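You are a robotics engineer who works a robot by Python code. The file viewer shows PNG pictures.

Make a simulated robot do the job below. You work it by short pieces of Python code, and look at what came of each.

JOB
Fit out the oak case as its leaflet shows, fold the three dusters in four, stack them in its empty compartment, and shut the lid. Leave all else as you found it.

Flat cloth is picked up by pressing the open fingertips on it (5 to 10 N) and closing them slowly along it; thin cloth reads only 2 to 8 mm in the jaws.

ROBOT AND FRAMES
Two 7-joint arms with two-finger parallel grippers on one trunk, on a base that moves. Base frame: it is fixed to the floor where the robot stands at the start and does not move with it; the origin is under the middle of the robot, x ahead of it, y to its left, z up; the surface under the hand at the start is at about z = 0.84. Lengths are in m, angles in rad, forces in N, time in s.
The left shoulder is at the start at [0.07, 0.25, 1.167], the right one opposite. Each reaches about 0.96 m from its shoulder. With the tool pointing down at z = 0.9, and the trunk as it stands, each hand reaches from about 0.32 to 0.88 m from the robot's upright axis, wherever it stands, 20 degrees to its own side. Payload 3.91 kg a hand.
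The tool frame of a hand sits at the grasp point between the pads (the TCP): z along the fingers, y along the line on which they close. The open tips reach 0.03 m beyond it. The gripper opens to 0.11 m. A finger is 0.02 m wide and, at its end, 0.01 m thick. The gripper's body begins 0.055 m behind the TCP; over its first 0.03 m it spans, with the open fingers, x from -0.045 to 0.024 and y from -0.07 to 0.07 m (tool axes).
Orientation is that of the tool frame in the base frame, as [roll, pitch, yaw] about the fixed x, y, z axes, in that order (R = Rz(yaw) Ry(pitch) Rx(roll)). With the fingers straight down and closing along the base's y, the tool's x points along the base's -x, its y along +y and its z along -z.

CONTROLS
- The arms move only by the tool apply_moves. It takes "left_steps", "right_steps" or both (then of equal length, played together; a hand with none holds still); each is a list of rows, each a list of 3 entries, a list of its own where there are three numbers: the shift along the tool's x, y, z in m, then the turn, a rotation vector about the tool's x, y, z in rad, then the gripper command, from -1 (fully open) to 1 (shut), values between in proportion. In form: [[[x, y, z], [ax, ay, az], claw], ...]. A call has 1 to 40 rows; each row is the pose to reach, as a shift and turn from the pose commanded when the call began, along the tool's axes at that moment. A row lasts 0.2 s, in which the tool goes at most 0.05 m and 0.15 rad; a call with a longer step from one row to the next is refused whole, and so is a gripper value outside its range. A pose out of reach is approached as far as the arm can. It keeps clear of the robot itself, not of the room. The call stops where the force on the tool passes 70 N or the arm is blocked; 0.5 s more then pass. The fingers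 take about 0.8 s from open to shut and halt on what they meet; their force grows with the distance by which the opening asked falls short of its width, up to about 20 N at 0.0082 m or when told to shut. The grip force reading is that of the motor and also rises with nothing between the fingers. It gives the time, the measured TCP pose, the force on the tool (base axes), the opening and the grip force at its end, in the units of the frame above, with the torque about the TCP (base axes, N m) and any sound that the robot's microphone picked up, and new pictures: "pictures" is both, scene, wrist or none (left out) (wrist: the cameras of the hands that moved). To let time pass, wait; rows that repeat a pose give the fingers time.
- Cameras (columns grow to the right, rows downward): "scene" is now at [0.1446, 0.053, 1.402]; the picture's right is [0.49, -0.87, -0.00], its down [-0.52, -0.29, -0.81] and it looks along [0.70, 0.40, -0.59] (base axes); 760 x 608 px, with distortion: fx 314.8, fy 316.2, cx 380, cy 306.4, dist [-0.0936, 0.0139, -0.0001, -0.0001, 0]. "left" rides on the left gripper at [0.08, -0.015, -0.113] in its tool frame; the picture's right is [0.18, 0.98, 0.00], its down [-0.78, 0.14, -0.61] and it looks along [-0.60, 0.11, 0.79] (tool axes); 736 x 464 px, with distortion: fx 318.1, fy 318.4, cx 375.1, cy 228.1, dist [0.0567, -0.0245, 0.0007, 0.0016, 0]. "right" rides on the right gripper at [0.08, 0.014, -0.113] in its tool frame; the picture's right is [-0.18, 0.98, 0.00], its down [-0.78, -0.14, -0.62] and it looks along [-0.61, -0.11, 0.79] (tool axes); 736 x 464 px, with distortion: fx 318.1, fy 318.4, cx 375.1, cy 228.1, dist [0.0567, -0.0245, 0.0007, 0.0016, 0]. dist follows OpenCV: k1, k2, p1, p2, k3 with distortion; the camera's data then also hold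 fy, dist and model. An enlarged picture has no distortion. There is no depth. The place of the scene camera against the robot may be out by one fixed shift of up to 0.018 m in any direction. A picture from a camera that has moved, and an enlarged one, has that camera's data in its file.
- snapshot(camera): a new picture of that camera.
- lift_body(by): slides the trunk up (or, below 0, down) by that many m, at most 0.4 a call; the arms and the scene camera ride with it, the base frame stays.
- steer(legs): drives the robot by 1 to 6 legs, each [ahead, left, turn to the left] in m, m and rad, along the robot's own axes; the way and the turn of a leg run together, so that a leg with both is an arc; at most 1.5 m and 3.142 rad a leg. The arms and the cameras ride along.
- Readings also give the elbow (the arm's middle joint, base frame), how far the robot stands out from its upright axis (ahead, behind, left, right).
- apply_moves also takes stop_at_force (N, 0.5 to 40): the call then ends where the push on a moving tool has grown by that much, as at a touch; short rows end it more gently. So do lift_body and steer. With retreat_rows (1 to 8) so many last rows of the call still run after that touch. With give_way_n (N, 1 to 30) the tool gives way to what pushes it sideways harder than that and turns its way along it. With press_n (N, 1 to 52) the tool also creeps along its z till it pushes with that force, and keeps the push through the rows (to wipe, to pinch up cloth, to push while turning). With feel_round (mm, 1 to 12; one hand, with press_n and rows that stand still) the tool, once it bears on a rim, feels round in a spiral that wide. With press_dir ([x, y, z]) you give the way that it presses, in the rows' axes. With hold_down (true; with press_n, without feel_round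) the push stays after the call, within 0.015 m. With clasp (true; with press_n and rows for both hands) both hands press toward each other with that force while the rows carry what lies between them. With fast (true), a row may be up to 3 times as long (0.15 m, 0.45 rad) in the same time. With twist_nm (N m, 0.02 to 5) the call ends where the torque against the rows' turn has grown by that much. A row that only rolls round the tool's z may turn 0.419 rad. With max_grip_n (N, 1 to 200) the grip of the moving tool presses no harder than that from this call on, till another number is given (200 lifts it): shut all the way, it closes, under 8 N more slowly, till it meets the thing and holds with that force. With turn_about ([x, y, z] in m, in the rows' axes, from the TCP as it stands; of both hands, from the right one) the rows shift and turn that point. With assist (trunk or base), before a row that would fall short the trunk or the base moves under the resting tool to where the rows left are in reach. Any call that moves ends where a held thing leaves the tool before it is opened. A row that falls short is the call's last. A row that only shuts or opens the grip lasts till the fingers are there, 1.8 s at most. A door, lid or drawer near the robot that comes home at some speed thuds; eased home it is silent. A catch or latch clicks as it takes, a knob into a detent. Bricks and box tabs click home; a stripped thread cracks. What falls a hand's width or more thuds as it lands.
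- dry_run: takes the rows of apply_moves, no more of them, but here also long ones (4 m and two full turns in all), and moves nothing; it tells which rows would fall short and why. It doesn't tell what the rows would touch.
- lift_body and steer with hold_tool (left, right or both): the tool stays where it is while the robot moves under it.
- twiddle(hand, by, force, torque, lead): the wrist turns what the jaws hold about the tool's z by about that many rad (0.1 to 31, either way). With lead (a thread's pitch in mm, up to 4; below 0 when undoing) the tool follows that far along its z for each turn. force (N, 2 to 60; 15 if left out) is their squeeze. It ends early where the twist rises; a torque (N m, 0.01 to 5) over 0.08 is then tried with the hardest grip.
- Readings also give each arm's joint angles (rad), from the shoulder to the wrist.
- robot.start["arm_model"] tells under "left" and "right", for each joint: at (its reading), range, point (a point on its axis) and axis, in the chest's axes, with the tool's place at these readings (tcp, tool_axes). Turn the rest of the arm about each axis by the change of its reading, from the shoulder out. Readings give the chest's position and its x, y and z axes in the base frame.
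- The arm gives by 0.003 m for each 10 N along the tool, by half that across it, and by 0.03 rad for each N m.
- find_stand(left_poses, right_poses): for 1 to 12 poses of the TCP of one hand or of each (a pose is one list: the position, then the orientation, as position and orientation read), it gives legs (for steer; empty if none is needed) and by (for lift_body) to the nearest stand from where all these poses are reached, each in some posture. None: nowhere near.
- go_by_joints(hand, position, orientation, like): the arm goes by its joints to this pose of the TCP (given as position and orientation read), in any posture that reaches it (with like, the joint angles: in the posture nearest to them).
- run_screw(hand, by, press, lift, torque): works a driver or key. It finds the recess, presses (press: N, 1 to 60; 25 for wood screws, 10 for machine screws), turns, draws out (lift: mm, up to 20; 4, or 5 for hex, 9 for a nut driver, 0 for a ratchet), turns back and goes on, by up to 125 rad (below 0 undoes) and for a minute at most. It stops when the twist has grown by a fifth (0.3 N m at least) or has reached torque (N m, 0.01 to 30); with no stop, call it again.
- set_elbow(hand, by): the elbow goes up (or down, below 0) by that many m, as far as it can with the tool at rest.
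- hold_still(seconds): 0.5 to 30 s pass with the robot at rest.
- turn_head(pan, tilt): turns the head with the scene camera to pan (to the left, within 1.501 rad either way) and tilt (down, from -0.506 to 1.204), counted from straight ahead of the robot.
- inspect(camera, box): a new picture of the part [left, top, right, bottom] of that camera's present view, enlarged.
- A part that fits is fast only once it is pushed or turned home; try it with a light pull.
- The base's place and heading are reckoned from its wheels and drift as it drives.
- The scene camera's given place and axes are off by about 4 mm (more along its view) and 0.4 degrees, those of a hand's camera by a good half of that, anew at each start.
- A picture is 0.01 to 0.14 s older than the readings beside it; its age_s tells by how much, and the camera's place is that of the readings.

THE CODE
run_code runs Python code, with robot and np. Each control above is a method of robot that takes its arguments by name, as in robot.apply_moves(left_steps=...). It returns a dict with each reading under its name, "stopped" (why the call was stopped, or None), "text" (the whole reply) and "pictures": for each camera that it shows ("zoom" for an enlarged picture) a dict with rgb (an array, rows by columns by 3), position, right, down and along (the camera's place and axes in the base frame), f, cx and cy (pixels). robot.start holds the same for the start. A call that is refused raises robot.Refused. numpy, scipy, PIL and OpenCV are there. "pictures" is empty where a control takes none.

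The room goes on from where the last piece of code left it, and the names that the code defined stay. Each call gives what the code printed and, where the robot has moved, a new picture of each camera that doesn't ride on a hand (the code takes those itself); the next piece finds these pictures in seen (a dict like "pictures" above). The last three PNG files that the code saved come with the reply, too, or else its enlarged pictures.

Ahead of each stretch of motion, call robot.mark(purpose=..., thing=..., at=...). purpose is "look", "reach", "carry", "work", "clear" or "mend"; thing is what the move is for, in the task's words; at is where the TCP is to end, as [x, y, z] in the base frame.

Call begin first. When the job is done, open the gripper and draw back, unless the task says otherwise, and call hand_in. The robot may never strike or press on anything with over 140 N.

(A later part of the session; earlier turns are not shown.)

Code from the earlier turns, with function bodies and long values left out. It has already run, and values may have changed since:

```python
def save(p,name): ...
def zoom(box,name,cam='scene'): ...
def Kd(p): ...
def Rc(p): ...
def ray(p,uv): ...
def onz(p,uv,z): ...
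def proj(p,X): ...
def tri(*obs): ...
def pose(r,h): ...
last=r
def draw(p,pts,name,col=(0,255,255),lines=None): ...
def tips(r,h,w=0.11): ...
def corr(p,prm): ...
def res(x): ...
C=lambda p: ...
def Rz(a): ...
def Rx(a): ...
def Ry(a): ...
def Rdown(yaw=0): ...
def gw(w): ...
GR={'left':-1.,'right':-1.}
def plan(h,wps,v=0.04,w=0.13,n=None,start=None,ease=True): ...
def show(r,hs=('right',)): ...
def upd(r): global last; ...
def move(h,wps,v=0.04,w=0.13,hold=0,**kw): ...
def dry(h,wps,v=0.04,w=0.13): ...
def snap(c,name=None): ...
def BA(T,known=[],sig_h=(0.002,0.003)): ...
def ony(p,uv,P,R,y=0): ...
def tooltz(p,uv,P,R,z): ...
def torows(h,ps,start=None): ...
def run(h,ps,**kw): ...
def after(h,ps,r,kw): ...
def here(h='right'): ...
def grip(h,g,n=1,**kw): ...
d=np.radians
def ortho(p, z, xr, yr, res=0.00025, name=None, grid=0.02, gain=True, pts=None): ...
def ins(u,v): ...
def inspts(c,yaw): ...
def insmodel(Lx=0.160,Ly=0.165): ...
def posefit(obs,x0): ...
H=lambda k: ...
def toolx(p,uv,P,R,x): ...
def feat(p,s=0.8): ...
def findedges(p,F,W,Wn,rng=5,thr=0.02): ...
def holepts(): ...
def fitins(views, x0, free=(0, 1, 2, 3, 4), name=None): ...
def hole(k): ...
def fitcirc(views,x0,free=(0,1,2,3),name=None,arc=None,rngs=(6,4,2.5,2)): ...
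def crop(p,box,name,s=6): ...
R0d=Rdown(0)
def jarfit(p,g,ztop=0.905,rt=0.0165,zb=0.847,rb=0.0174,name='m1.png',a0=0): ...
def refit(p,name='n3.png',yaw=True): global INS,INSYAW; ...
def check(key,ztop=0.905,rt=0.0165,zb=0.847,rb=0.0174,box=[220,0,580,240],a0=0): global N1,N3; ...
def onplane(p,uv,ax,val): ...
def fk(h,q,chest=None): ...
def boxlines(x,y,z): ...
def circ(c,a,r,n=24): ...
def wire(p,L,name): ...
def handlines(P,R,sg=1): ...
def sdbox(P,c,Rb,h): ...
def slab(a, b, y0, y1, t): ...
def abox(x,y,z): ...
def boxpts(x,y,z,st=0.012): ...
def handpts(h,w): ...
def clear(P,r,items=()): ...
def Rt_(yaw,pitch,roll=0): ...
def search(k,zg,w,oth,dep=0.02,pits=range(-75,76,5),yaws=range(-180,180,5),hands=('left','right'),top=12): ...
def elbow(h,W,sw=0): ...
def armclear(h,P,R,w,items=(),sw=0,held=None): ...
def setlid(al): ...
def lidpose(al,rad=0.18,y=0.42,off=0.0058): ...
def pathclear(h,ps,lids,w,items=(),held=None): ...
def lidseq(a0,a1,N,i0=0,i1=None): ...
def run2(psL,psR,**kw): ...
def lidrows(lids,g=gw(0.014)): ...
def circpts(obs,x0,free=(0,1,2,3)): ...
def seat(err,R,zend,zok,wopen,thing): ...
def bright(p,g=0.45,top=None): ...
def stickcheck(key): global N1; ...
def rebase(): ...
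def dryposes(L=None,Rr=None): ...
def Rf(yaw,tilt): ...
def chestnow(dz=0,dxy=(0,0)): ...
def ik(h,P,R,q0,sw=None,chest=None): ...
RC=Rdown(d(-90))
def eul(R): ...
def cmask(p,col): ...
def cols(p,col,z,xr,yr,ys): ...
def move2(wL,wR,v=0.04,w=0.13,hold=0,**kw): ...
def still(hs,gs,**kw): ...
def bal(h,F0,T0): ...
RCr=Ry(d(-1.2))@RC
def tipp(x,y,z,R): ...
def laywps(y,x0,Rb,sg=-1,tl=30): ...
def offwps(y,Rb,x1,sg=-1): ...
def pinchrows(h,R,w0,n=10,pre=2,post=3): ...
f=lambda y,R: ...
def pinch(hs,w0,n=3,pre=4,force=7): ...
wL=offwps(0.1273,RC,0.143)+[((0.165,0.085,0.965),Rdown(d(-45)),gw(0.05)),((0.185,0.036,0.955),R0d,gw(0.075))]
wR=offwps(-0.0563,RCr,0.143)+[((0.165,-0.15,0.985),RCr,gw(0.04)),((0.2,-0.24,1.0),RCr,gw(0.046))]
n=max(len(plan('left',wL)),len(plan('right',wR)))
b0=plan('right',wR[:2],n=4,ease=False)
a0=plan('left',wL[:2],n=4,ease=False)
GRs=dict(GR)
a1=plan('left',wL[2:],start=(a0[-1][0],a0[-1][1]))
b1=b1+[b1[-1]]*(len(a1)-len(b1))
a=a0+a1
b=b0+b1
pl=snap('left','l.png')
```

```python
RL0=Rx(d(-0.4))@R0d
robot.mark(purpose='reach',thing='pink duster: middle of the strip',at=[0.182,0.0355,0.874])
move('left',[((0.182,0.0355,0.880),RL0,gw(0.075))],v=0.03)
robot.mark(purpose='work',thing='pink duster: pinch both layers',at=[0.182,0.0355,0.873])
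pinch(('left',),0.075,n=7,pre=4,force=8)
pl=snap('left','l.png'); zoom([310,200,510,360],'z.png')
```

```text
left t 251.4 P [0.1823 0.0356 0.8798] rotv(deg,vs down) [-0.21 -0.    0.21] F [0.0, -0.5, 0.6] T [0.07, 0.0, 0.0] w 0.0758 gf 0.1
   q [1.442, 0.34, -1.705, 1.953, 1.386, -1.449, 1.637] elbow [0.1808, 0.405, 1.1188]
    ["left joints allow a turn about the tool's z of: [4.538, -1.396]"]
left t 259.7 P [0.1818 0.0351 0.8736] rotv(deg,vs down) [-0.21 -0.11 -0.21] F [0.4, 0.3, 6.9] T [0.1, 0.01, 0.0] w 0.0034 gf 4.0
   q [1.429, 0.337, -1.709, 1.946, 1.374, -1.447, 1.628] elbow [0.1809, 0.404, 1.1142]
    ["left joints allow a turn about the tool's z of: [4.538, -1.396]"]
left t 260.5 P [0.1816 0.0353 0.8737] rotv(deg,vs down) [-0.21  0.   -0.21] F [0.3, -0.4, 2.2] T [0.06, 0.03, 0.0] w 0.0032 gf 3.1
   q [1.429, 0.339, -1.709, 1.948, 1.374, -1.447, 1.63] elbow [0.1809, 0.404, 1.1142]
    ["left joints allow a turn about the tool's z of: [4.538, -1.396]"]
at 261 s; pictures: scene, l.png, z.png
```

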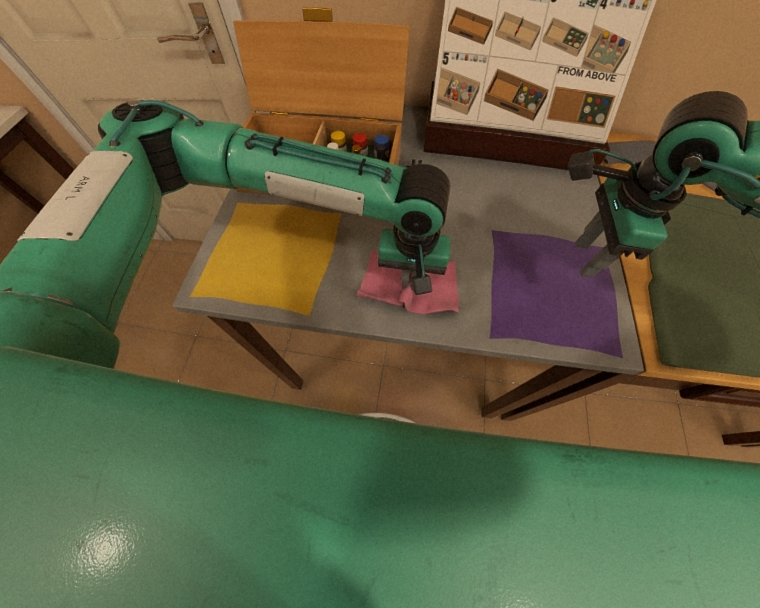

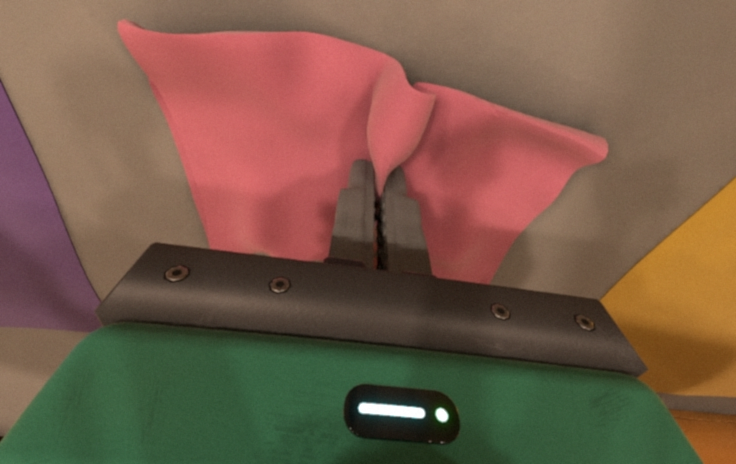

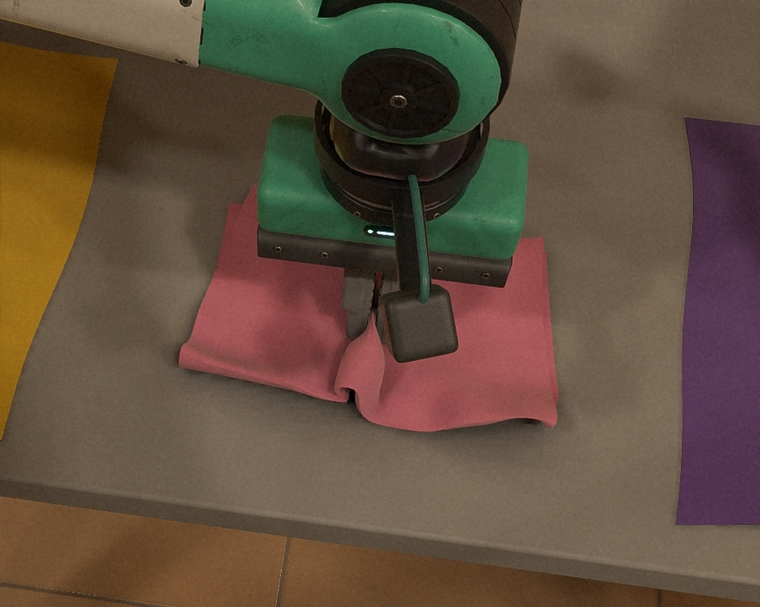

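```python
print(last['text'])
r=grip('left',1.0)
print(r['text'])
```

```text
time_s: 260.5
left_position: [0.1816, 0.0353, 0.8737]
left_orientation: [-3.138, 0.0, 3.138]
left_wrist_force: [0.3, -0.4, 2.2]
left_mean force: [0.42, -0.33, 4.28]
left_ft_torque: [0.06, 0.03, 0.0]
left_gripper_width: 0.0032
left_finger_force: 3.1
left_joint angles: [1.429, 0.339, -1.709, 1.948, 1.374, -1.447, 1.63]
left_elbow: [0.1809, 0.404, 1.1142]
right_position: [0.1997, -0.2404, 0.9988]
right_orientation: [3.124, -0.003, 1.567]
right_wrist_force: [-0.9, -0.1, 0.0]
right_mean force: [-0.99, -0.2, 0.04]
right_ft_torque: [0.03, -0.13, -0.01]
right_gripper_width: 0.045
right_finger_force: 0.0
right_joint angles: [1.796, 1.091, -1.772, 2.176, -1.504, 1.497, -0.494]
right_elbow: [-0.0022, -0.555, 1.2119]
left joints allow a turn about the tool's z of: [4.538, -1.396]
trunk travel left (down, up): [-0.606, 0.334]
robot x, y, heading: [-0.2713, 0.0414, -0.005]
stands out: [0.52, 0.29, 0.43, 0.67]
chest position: [-0.2653, 0.0395, 1.1702]
chest axes: [[1.0, -0.0011, -0.0036], [0.0011, 1.0, 0.0011], [0.0036, -0.0011, 1.0]]
head pan, tilt: [0.15, 1.101]
left t 260.8 P [0.1815 0.0353 0.8737] rotv(deg,vs down) [-0.21  0.   -0.09] F [0.4, -0.2, 2.7] T [0.04, 0.0, 0.0] w 0.0032 gf 2.9
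   q [1.429, 0.339, -1.709, 1.948, 1.374, -1.447, 1.63] elbow [0.1809, 0.404, 1.1142]
    ["left joints allow a turn about the tool's z of: [4.538, -1.396]"]
time_s: 260.8
left_position: [0.1815, 0.0353, 0.8737]
left_orientation: [-3.138, 0.0, 3.14]
left_wrist_force: [0.4, -0.2, 2.7]
left_mean force: [0.43, -0.45, 2.47]
left_ft_torque: [0.04, 0.0, 0.0]
left_gripper_width: 0.0032
left_finger_force: 2.9
left_joint angles: [1.429, 0.339, -1.709, 1.948, 1.374, -1.447, 1.63]
left_elbow: [0.1809, 0.404, 1.1142]
right_position: [0.1996, -0.2404, 0.9989]
right_orientation: [3.124, -0.003, 1.567]
right_wrist_force: [-1.1, -0.3, 0.0]
right_mean force: [-0.96, -0.2, 0.04]
right_ft_torque: [0.05, -0.15, -0.01]
right_gripper_width: 0.045
right_finger_force: 0.1
right_joint angles: [1.796, 1.091, -1.772, 2.176, -1.504, 1.497, -0.494]
right_elbow: [-0.0022, -0.555, 1.2119]
left joints allow a turn about the tool's z of: [4.538, -1.396]
trunk travel left (down, up): [-0.606, 0.334]
robot x, y, heading: [-0.2713, 0.0414, -0.005]
stands out: [0.52, 0.29, 0.43, 0.67]
chest position: [-0.2654, 0.0394, 1.1703]
chest axes: [[1.0, -0.001, -0.0035], [0.001, 1.0, 0.0011], [0.0035, -0.0011, 1.0]]
head pan, tilt: [0.15, 1.101]
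at 261 s; pictures: scene
```

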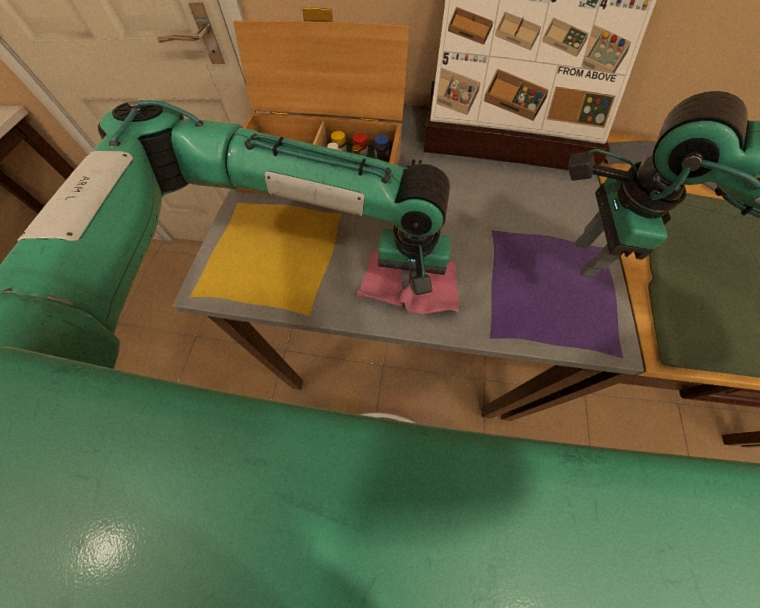

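```python
robot.mark(purpose='work',thing='pink duster: second fold, lift by the middle',at=[0.182,0.0355,0.905])
move('left',[((0.182,0.0355,0.903),RL0,1.)],v=0.012)
pl=snap('left','l.png'); zoom([330,220,490,348],'z.png')
pr=snap('right','r.png')
```

```text
left t 261.9 P [0.182  0.0357 0.9024] rotv(deg,vs down) [-0.21  0.   -0.09] F [0.3, -0.6, 0.5] T [0.08, 0.04, 0.0] w 0.003 gf 2.9
   q [1.464, 0.344, -1.669, 1.967, 1.422, -1.484, 1.634] elbow [0.182, 0.407, 1.128]
    ["left joints allow a turn about the tool's z of: [4.538, -1.396]"]
at 262 s; pictures: scene, l.png, z.png, r.png
```

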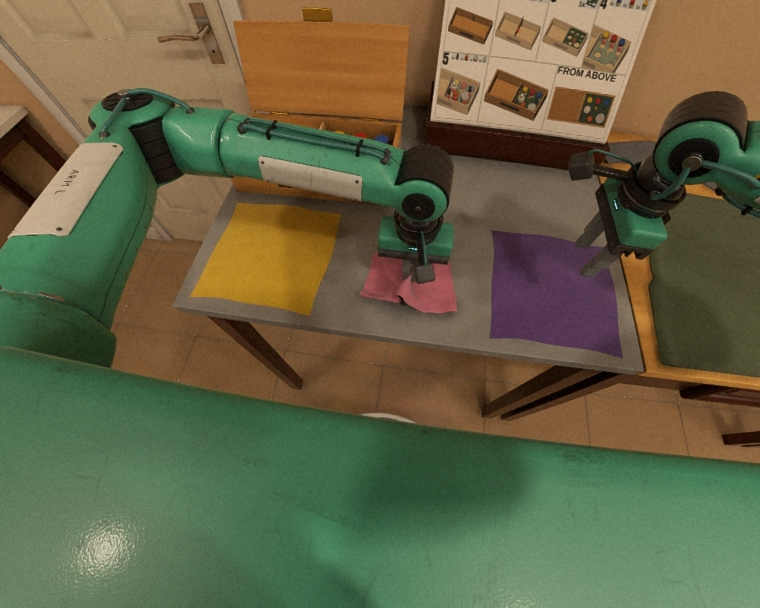

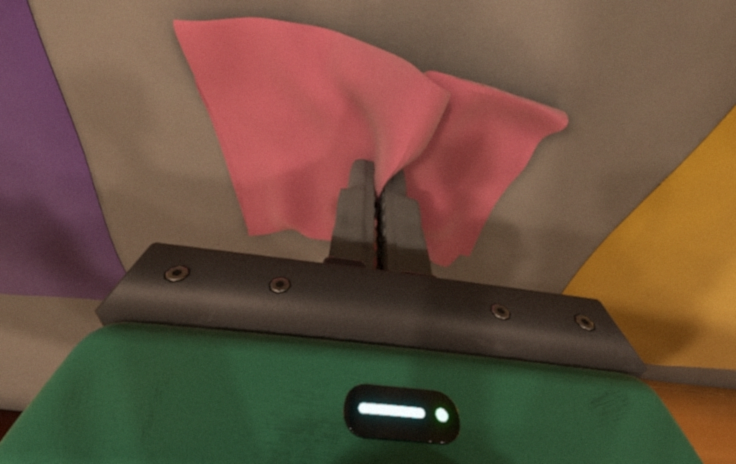

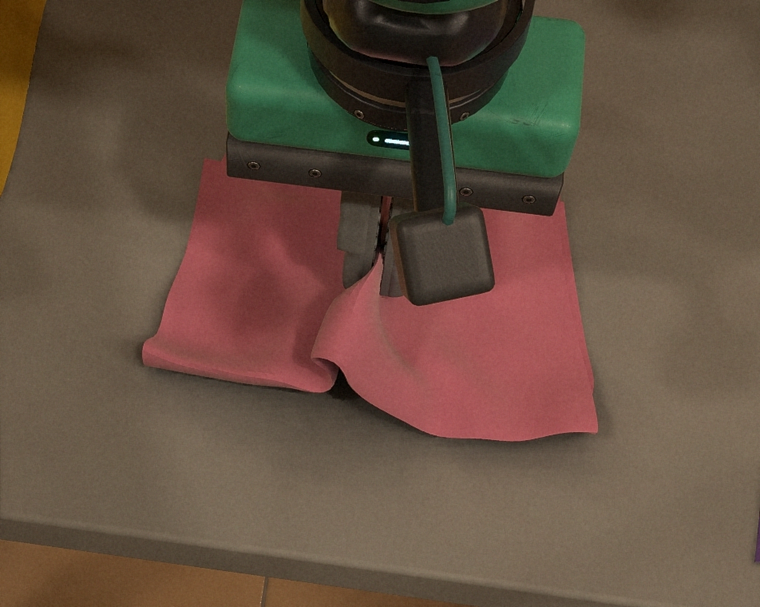

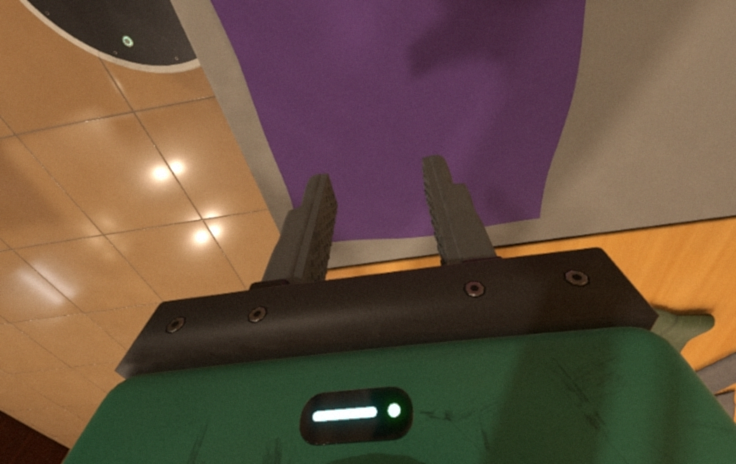

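```python
robot.mark(purpose='work',thing='pink duster: second fold, lift by the middle',at=[0.182,0.0355,1.0])
move('left',[((0.182,0.0355,1.0),RL0,1.)],v=0.018)
pl=snap('left','l.png'); zoom([330,180,510,324],'z.png')
```

```text
left t 263.7 P [0.1823 0.0357 1.0001] rotv(deg,vs down) [-0.21  0.   -0.21] F [0.0, 0.0, 0.4] T [0.0, -0.01, 0.0] w 0.003 gf 2.8
   q [1.6, 0.349, -1.543, 1.986, 1.607, -1.588, 1.637] elbow [0.1841, 0.4079, 1.1829]
    ["left joints allow a turn about the tool's z of: [4.538, -1.396]"]
at 264 s; pictures: scene, l.png, z.png
```

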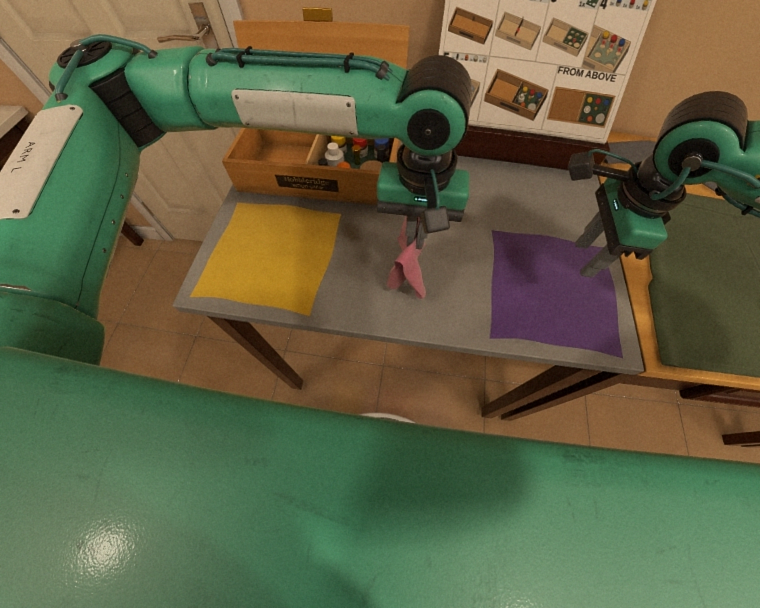

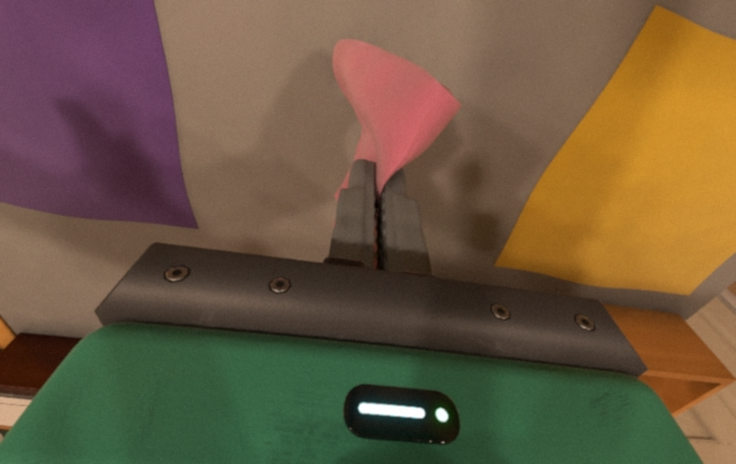

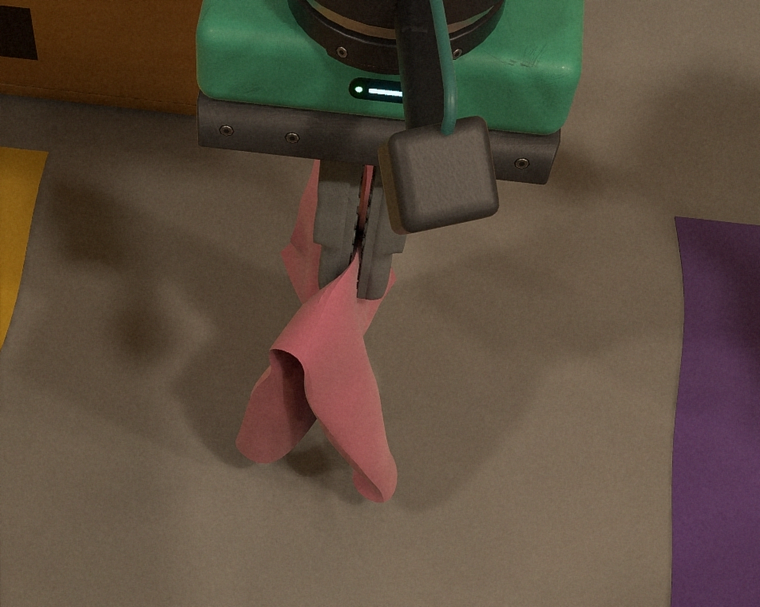

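```python
pz=zoom([330,180,510,324],'z.png')
pzl=zoom([290,20,500,230],'zl.png',cam='left')
print(pz['rgb'].shape,pzl['rgb'].shape)
```

```text
(607, 760, 3) (461, 736, 3)
at 265 s; pictures: z.png, zl.png
```

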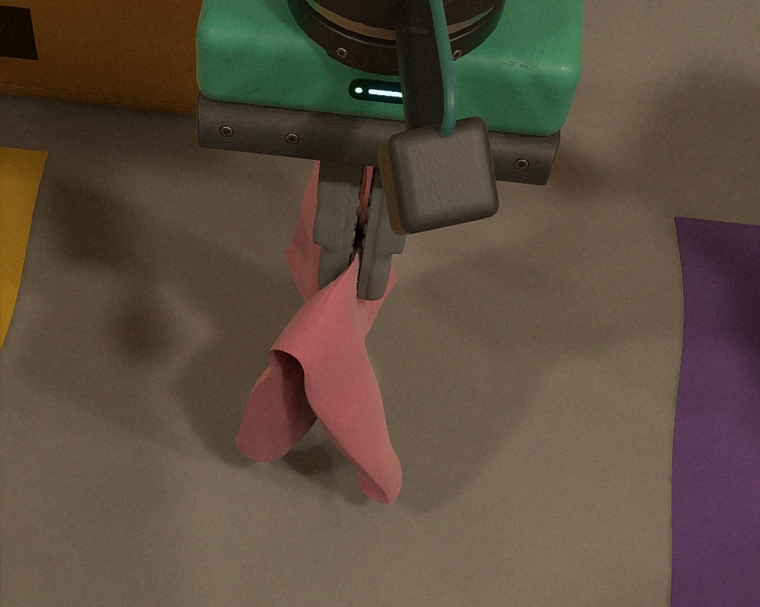

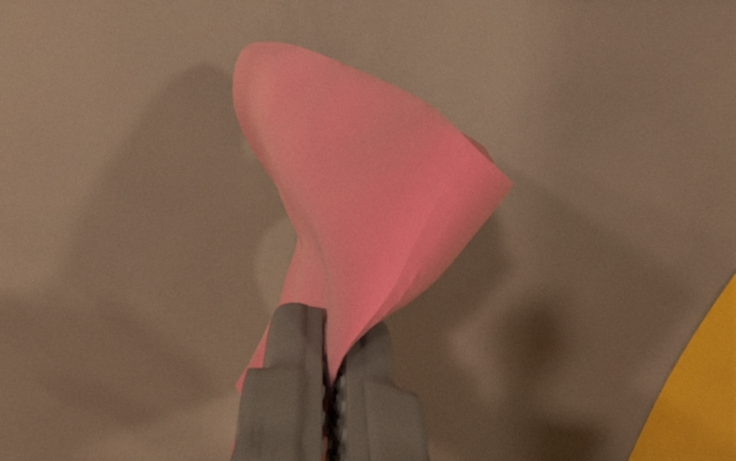

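```python
pzc=C(pz)
print('right near corner',tri((pzc,(388,500)),(pzl,(250,45))))
print('hood tip',tri((pzc,(273,350)),(pzl,(511,183))))
print('far right corner',tri((pzc,(397,280)),(pzl,(237,387))))
print('tips',tri((pzc,(370,298)),(pzl,(300,304))))
for z in (0.87,0.88,0.89): print(z,'left near',onz(pzc,(255,460),z),'far left',onz(pzc,(286,253),z))
```

```text
right near corner (array([0.1396, 0.0046, 0.8725]), [0.5, 0.5])
hood tip (array([0.1356, 0.0601, 0.9817]), [1.2, 1.2])
far right corner (array([0.2494, 0.012 , 0.8865]), [1.7, 1.7])
tips (array([0.1697, 0.0268, 0.9737]), [1.1, 1.1])
0.87 left near [0.1529 0.0644 0.87  ] far left [0.2708 0.0641 0.87  ]
0.88 left near [0.1471 0.064  0.88  ] far left [0.2626 0.0637 0.88  ]
0.89 left near [0.1413 0.0636 0.89  ] far left [0.2545 0.0633 0.89  ]
at 265 s; pictures: none, as the robot has not moved
```

```python
ps=C(snap('scene'))
ortho(ps,0.931,(0.34,0.62),(0.06,0.52),res=0.0006,name='o.png',pts=[(0.381,0.468),(0.381,0.097),(0.562,0.468),(0.391,0.457),(0.391,0.288)])
wC=[((0.245,0.27,1.045),RL0,1.),((0.36,0.47,1.075),RL0,1.),((0.45,0.522,1.05),R0d,1.),((0.468,0.512,1.026),R0d,1.)]
dry('left',wC)
def Rs(t): return Rx(d(t))@R0d    # t>0: top toward -y
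print(Rs(15)[:,2])
dryposes(L=[((0.468,0.512,1.026),R0d),((0.468,0.42,0.97),Rs(8)),((0.468,0.34,0.90),Rs(15))])
```

```text
every row is in reach
[ 0.      0.2588 -0.9659]
every row is in reach
at 265 s; pictures: scene, o.png
```

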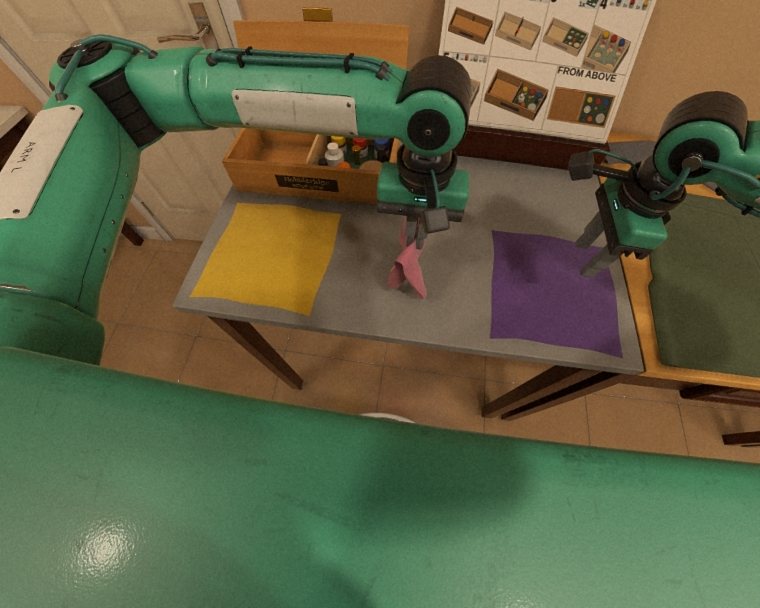

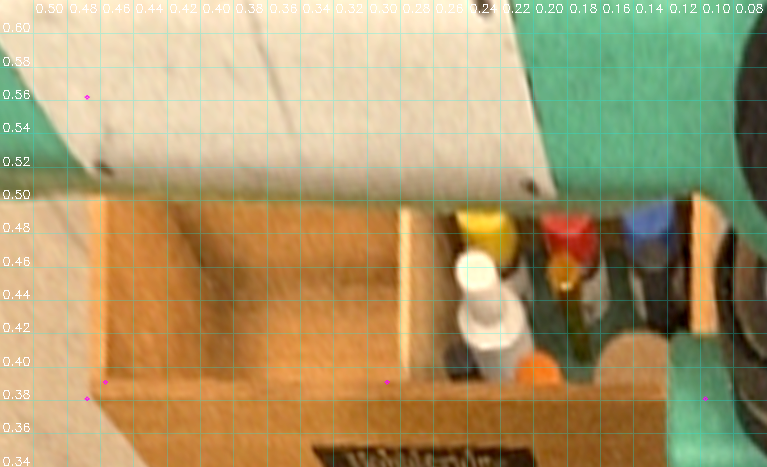

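```python
robot.mark(purpose='carry',thing='folded pink duster to the empty compartment',at=[0.468,0.34,0.90])
move('left',wC,v=0.036)
pl=snap('left','l.png'); zoom([170,60,410,252],'z.png')
ortho(pl,0.931,(0.34,0.62),(0.22,0.58),res=0.0006,name='o.png',pts=[(0.381,0.468),(0.381,0.097),(0.562,0.468),(0.391,0.457),(0.391,0.288)]);
```

```text
left t 269.6 P [0.4683 0.5109 1.0254] rotv(deg,vs down) [-0.09 -0.    0.09] F [0.3, 0.1, 0.3] T [-0.03, 0.04, 0.0] w 0.003 gf 3.0
   q [1.606, 0.787, -1.497, 0.972, 1.538, -1.662, 0.187] elbow [0.0981, 0.5599, 1.184]
    ["left joints allow a turn about the tool's z of: [3.142, -2.793]"]
at 270 s; pictures: scene, l.png, z.png, o.png
```

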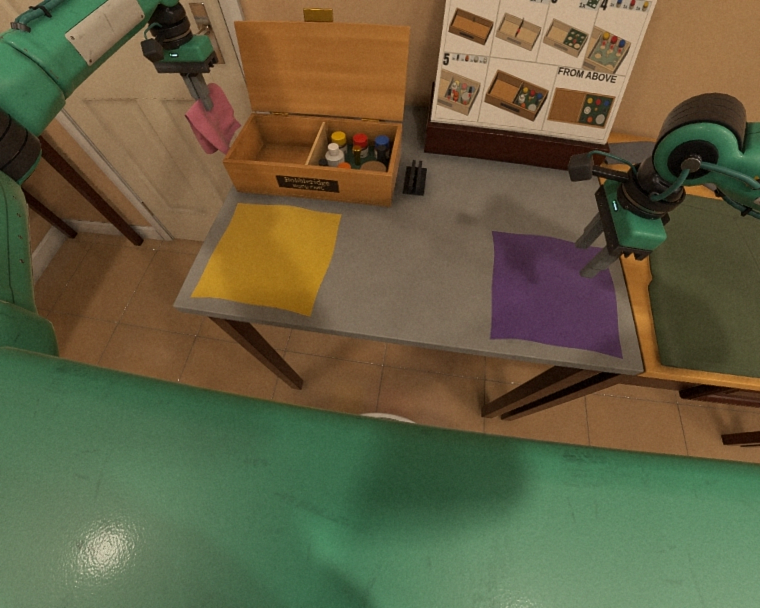

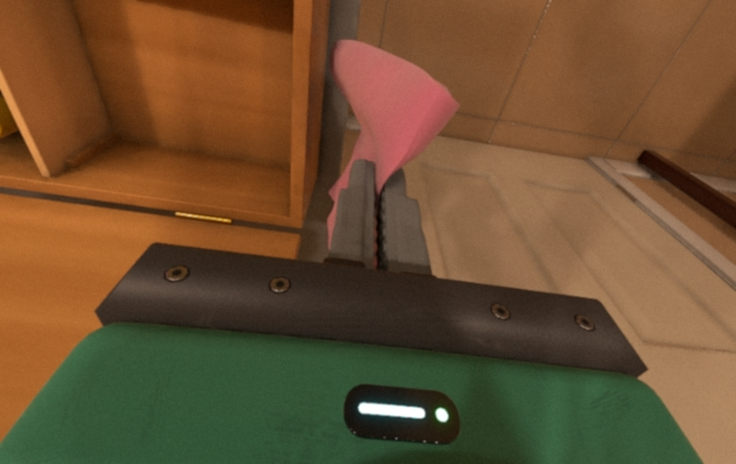

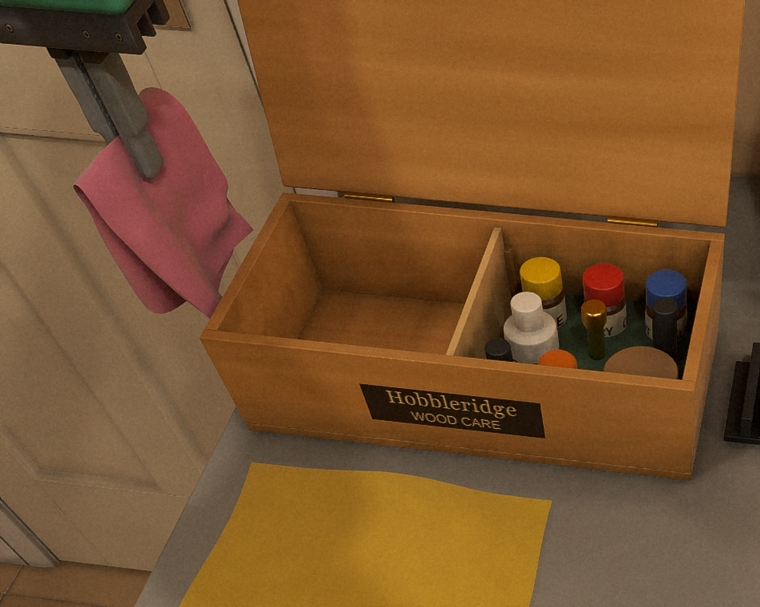

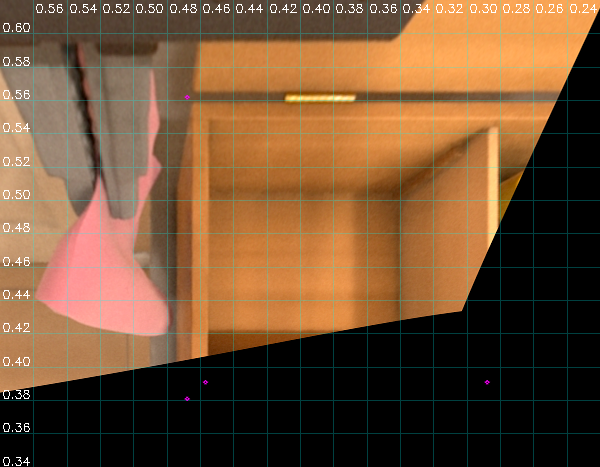

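```python
def inwps(x,yf,zf,tl=15):
    o=[]
    for y,z,t in [(0.462,0.986,3),(0.42,0.945+(zf-0.872)*0.3,8),(0.5*(0.42+yf),0.897+(zf-0.872)*0.8,13),(yf,zf,tl)]:
        o.append((tipp(x,y,z,Rs(t)),Rs(t),1.))
    return o
w=inwps(0.465,0.352,0.872)
dry('left',w,v=0.02)
move('left',w,v=0.02)
pl=snap('left','l.png'); zoom([200,70,400,230],'z.png')
```

```text
every row is in reach
left t 273.9 P [0.4646 0.3445 0.9017] rotv(deg,vs down) [14.7   0.11 -0.05] F [0.3, -0.2, 0.8] T [-0.03, 0.03, 0.04] w 0.003 gf 2.7
   q [1.489, 0.567, -1.653, 1.166, 1.344, -1.574, 0.62] elbow [0.148, 0.488, 1.1421]
    ["left joints allow a turn about the tool's z of: [3.491, -2.443]"]
at 274 s; pictures: scene, l.png, z.png
```

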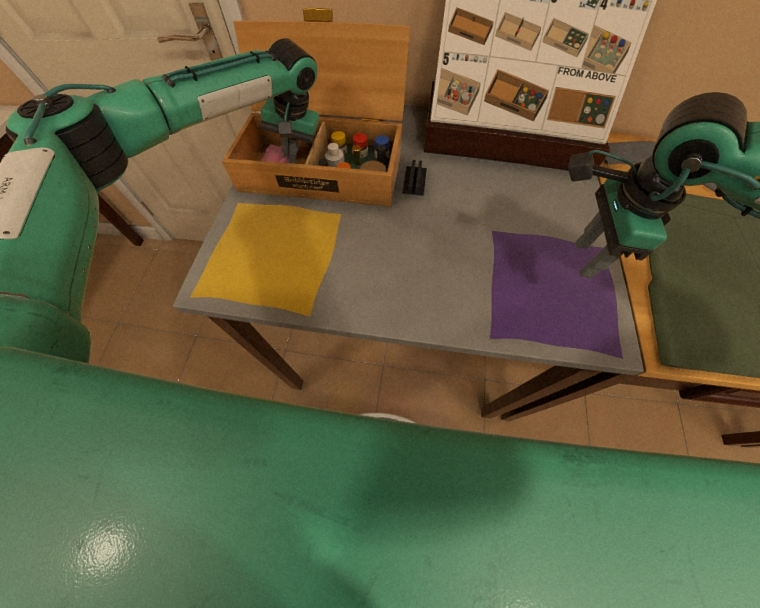

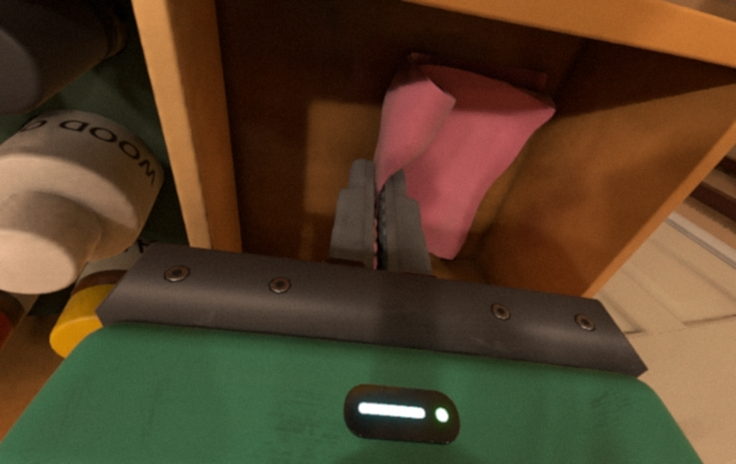

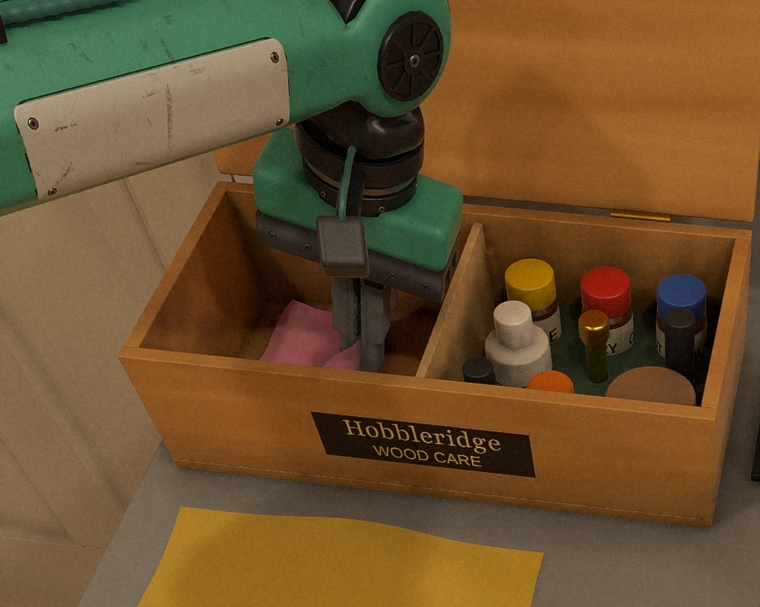

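```python
ortho(pl,0.858,(0.37,0.57),(0.27,0.48),res=0.0004,name='o.png')
def outwps(x,yf,zf):
    return [(tipp(x,yf-0.014,zf+0.007,Rs(13)),Rs(13),gw(0.016)),(tipp(x,yf-0.028,zf+0.026,Rs(8)),Rs(8),gw(0.016)),(tipp(x-0.005,yf-0.022,zf+0.075,Rs(2)),Rs(2),gw(0.025)),((x-0.02,0.36,1.03),R0d,gw(0.046))]
robot.mark(purpose='clear',thing='pink duster: let go in the compartment',at=[0.445,0.36,1.03])
grip('left',gw(0.015))
pl1=snap('left','l1.png')
w=outwps(0.465,0.352,0.872)
a0=plan('left',w[:2],v=0.011,ease=False); 
GRs=dict(GR);GR['left']=a0[-1][2]
a1=plan('left',w[2:],v=0.03,start=a0[-1][:2]);GR.update(GRs)
run('left',a0+a1)
pl=snap('left','l.png'); ortho(pl,0.86,(0.37,0.57),(0.27,0.48),res=0.0004,name='o.png');
```

```text
left t 274.5 P [0.4647 0.3448 0.9017] rotv(deg,vs down) [15.33  0.18  0.01] F [0.8, -0.5, 0.9] T [0.0, 0.08, 0.06] w 0.015 gf 0.1
   q [1.491, 0.564, -1.656, 1.164, 1.34, -1.58, 0.62] elbow [0.1491, 0.487, 1.1421]
    ["left joints allow a turn about the tool's z of: [3.491, -2.443]"]
left t 276.8 P [0.4451 0.3598 1.0297] rotv(deg,vs down) [ 0.09 -0.11 -0.21] F [0.4, -0.3, 0.6] T [0.03, 0.05, -0.01] w 0.0464 gf 0.1
   q [1.616, 0.71, -1.499, 1.264, 1.567, -1.674, 0.552] elbow [0.1172, 0.536, 1.183]
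    ["left joints allow a turn about the tool's z of: [3.491, -2.443]"]
at 277 s; pictures: scene, l1.png, l.png, o.png
```

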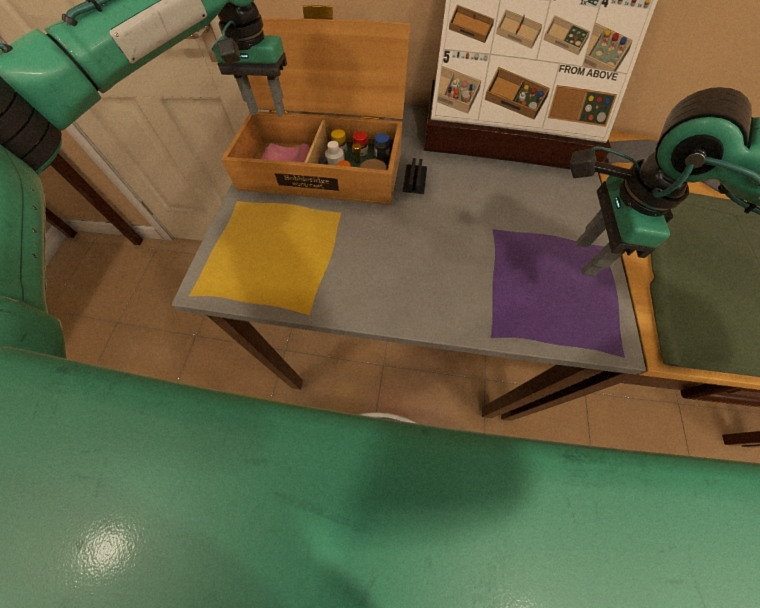

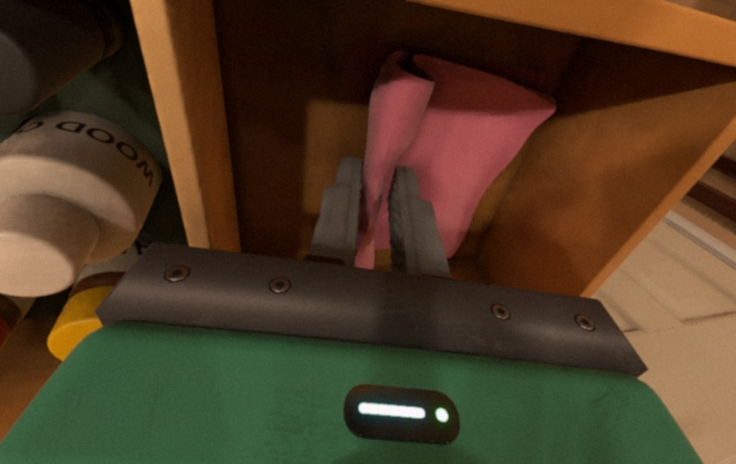

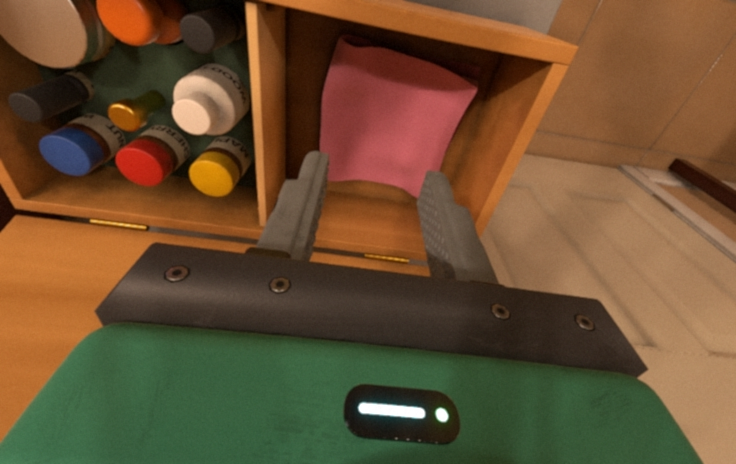

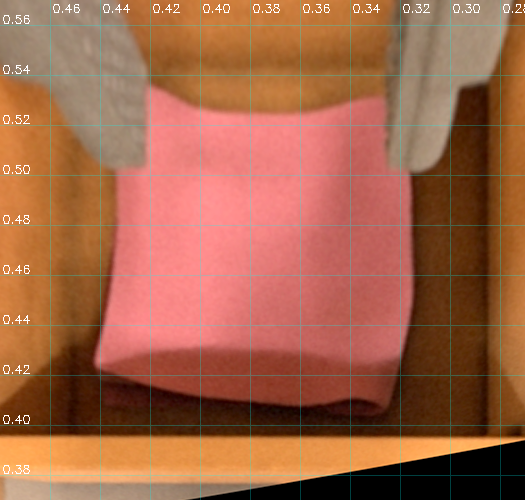

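```python
ps=C(snap('scene'))
ortho(ps,0.846,(0.05,0.40),(0.15,0.52),res=0.0006,name='o.png')
cols(ps,'yellow',0.846,(0.05,0.40),(0.15,0.52),[0.44,0.42,0.38,0.33,0.28,0.243,0.22])
ortho(ps,0.846,(0.05,0.40),(-0.43,-0.06),res=0.0006,name='o2.png')
cols(ps,'purple',0.846,(0.05,0.40),(-0.43,-0.06),[-0.135,-0.157,-0.2,-0.25,-0.3,-0.338,-0.36])
RL_=RC
dryposes(L=[((0.22,0.42,0.95),RC),((0.22,0.42,0.873),RC),((0.3,0.42,1.0),RC)]+[(p,R) for p,R,g in laywps(0.42,0.3,RC)],
         Rr=[((0.22,0.243,0.95),RCr),((0.22,0.243,0.873),RCr),((0.3,0.243,1.0),RCr)]+[(p,R) for p,R,g in laywps(0.243,0.3,RCr)])
```

```text
y 0.44 x 0.1 0.3405 mid 0.2203 len 0.2405
  y 0.42 x 0.1025 0.3415 mid 0.222 len 0.239
  y 0.38 x 0.1035 0.344 mid 0.2238 len 0.2405
  y 0.33 x 0.1 0.3475 mid 0.2238 len 0.2475
  y 0.28 x 0.099 0.3405 mid 0.2198 len 0.2415
  y 0.243 x 0.0955 0.3375 mid 0.2165 len 0.242
  y 0.22 x 0.0915 0.3365 mid 0.214 len 0.245
  y -0.135 x 0.093 0.3425 mid 0.2178 len 0.2495
  y -0.157 x 0.096 0.342 mid 0.219 len 0.246
  y -0.2 x 0.097 0.3445 mid 0.2208 len 0.2475
  y -0.25 x 0.0945 0.3475 mid 0.221 len 0.253
  y -0.3 x 0.094 0.3435 mid 0.2188 len 0.2495
  y -0.338 x 0.0905 0.3295 mid 0.21 len 0.239
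  y -0.36 x 0.0875 0.3375 mid 0.2125 len 0.25
every row is in reach
at 277 s; pictures: scene, o.png, o2.png
```

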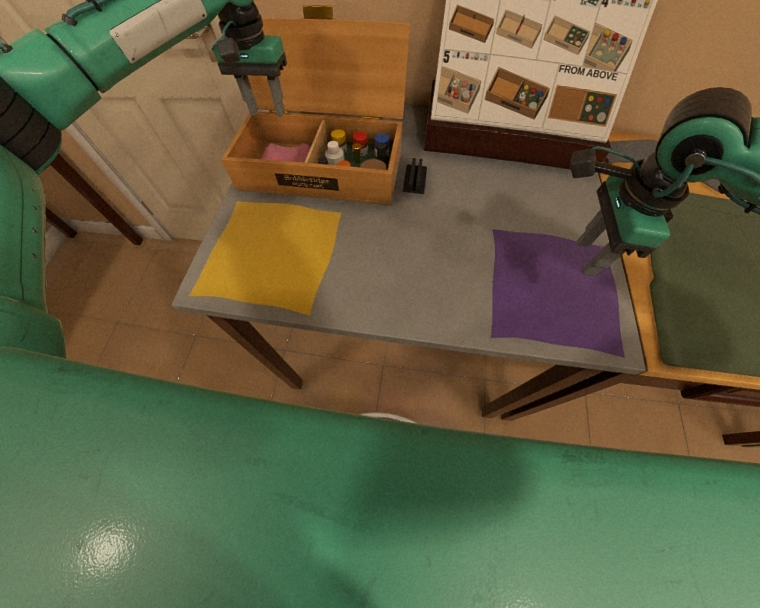

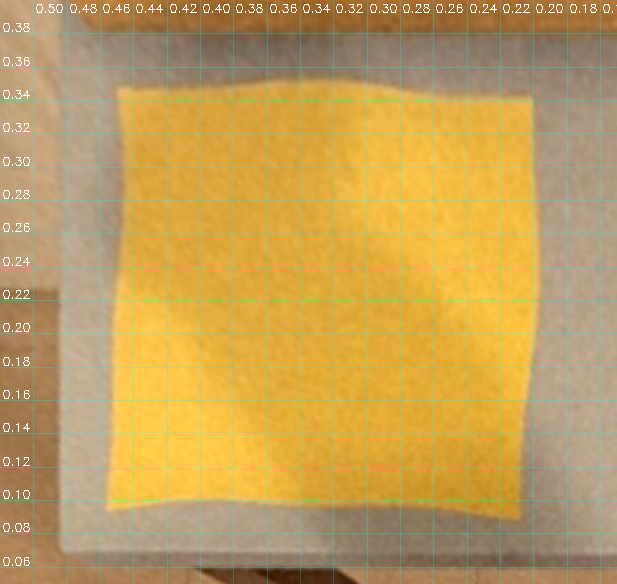

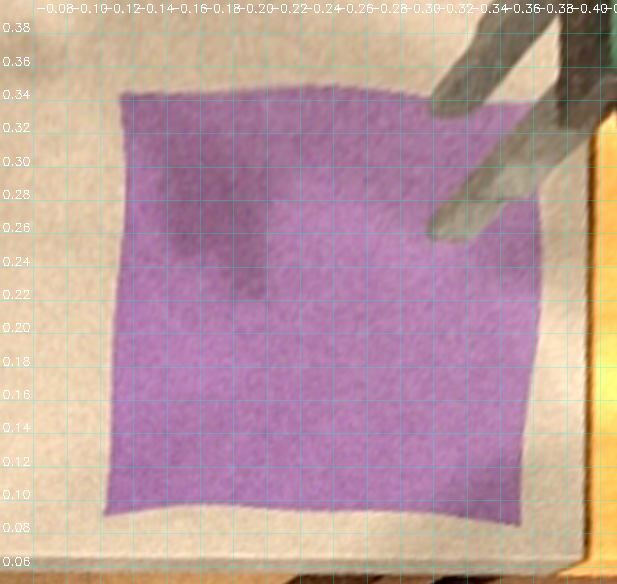

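```python
YL=(0.2205,0.414);YR=(0.216,0.233)
wL=[((0.33,0.385,1.02),Rdown(d(-40)),gw(0.046)),((YL[0]+0.005,YL[1],0.945),RC,gw(0.046)),((YL[0],YL[1],0.91),RC,gw(0.046))]
wR=[((0.21,0.0,1.0),RCr,gw(0.046)),((YR[0],YR[1]-0.02,0.95),RCr,gw(0.046)),((YR[0],YR[1],0.91),RCr,gw(0.046))]
n=max(len(plan('left',wL)),len(plan('right',wR)));print(n,len(plan('left',wL)),len(plan('right',wR)))
a=plan('left',wL,n=n);b=plan('right',wR,n=n)
print(robot.dry_run(left_steps=torows('left',a),right_steps=torows('right',b))['text'])
for p,q in zip(a,b): print(p[0],q[0])
```

```text
14 14 14
every row is in reach
[0.432  0.3625 1.0296] [ 0.2009 -0.2181  0.9993]
[0.4087 0.3673 1.0287] [ 0.2027 -0.179   0.9996]
[0.3864 0.372  1.0271] [ 0.2045 -0.1402  0.9998]
[0.3652 0.3767 1.025 ] [ 0.2062 -0.1015  0.9999]
[0.3453 0.3813 1.0224] [ 0.2077 -0.0629  1.    ]
[0.3267 0.3858 1.0194] [ 0.2091 -0.0246  1.    ]
[0.3082 0.391  1.0149] [0.2105 0.0139 0.9998]
[0.2897 0.3966 1.0082] [0.2119 0.0554 0.9968]
[0.2719 0.4023 0.999 ] [0.2133 0.0982 0.9905]
[0.2556 0.4073 0.9874] [0.2145 0.1395 0.9812]
[0.2415 0.4113 0.973 ] [0.2155 0.1764 0.9691]
[0.2303 0.4136 0.9559] [0.216  0.2061 0.9547]
[0.2227 0.414  0.9303] [0.216  0.2263 0.9283]
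[0.2205 0.414  0.91  ] [0.216 0.233 0.91 ]
at 277 s; pictures: scene
```

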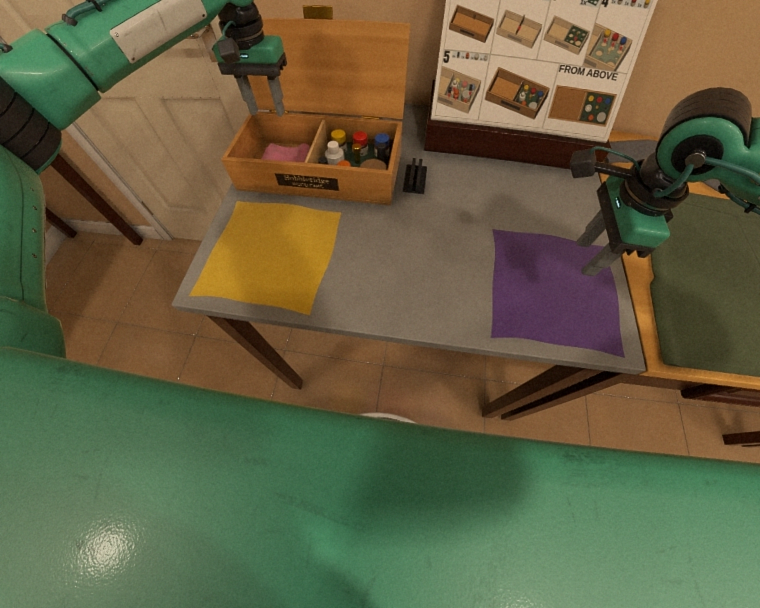

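```python
wL[-1]=((YL[0],YL[1],0.880),RC,gw(0.046));wR[-1]=((YR[0],YR[1],0.880),RCr,gw(0.046))
robot.mark(purpose='reach',thing='yellow duster: centre line, both hands',at=[YL[0],YL[1],0.874])
move2(wL,wR)
F0={h:(np.array(last[h+'_wrist_force']),np.array(last[h+'_ft_torque'])) for h in ('left','right')}
pl=snap('left');pr=snap('right')
o1=ortho(pl,0.846,(0.05,0.40),(0.15,0.52),res=0.0006,name='o.png',pts=[YL,YR]);o2=ortho(pr,0.846,(0.05,0.40),(0.15,0.52),res=0.0006,name='o2.png',pts=[YL,YR])
cols(pl,'yellow',0.846,(0.05,0.40),(0.15,0.52),[0.445,0.44,0.43]);cols(pr,'yellow',0.846,(0.05,0.40),(0.15,0.52),[0.28,0.26,0.245])
```

```text
left t 280.9 P [0.2206 0.4144 0.8807] rotv(deg,vs down) [ -0.16  -0.02 -89.99] F [4.7, -0.5, 1.0] T [-0.03, 0.57, -0.15] w 0.0464 gf 0.1
   q [1.353, 1.232, -1.58, 2.021, 1.408, -1.408, -0.766] elbow [-0.0512, 0.6609, 1.136]
right t 280.9 P [0.2173 0.2326 0.8822] rotv(deg,vs down) [  0.93  -0.66 -90.39] F [-0.8, 0.0, 0.2] T [0.01, -0.1, 0.01] w 0.045 gf 0.2
   q [1.562, -0.15, -1.81, 1.431, -1.567, 1.328, 0.019] elbow [0.1929, -0.13, 1.1609]
    ["left joints allow a turn about the tool's z of: [2.094, -3.665]", "right joints allow a turn about the tool's z of: [2.967, -2.967]"]
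  y 0.445 x 0.099 0.343 mid 0.221 len 0.244
  y 0.44 x 0.1 0.344 mid 0.222 len 0.244
  y 0.43 x 0.1015 0.3435 mid 0.2225 len 0.242
  y 0.28 x 0.104 0.3285 mid 0.2163 len 0.2245
  y 0.26 x 0.1025 0.3415 mid 0.222 len 0.239
  y 0.245 x 0.101 0.345 mid 0.223 len 0.244
at 281 s; pictures: scene, o.png, o2.png
```

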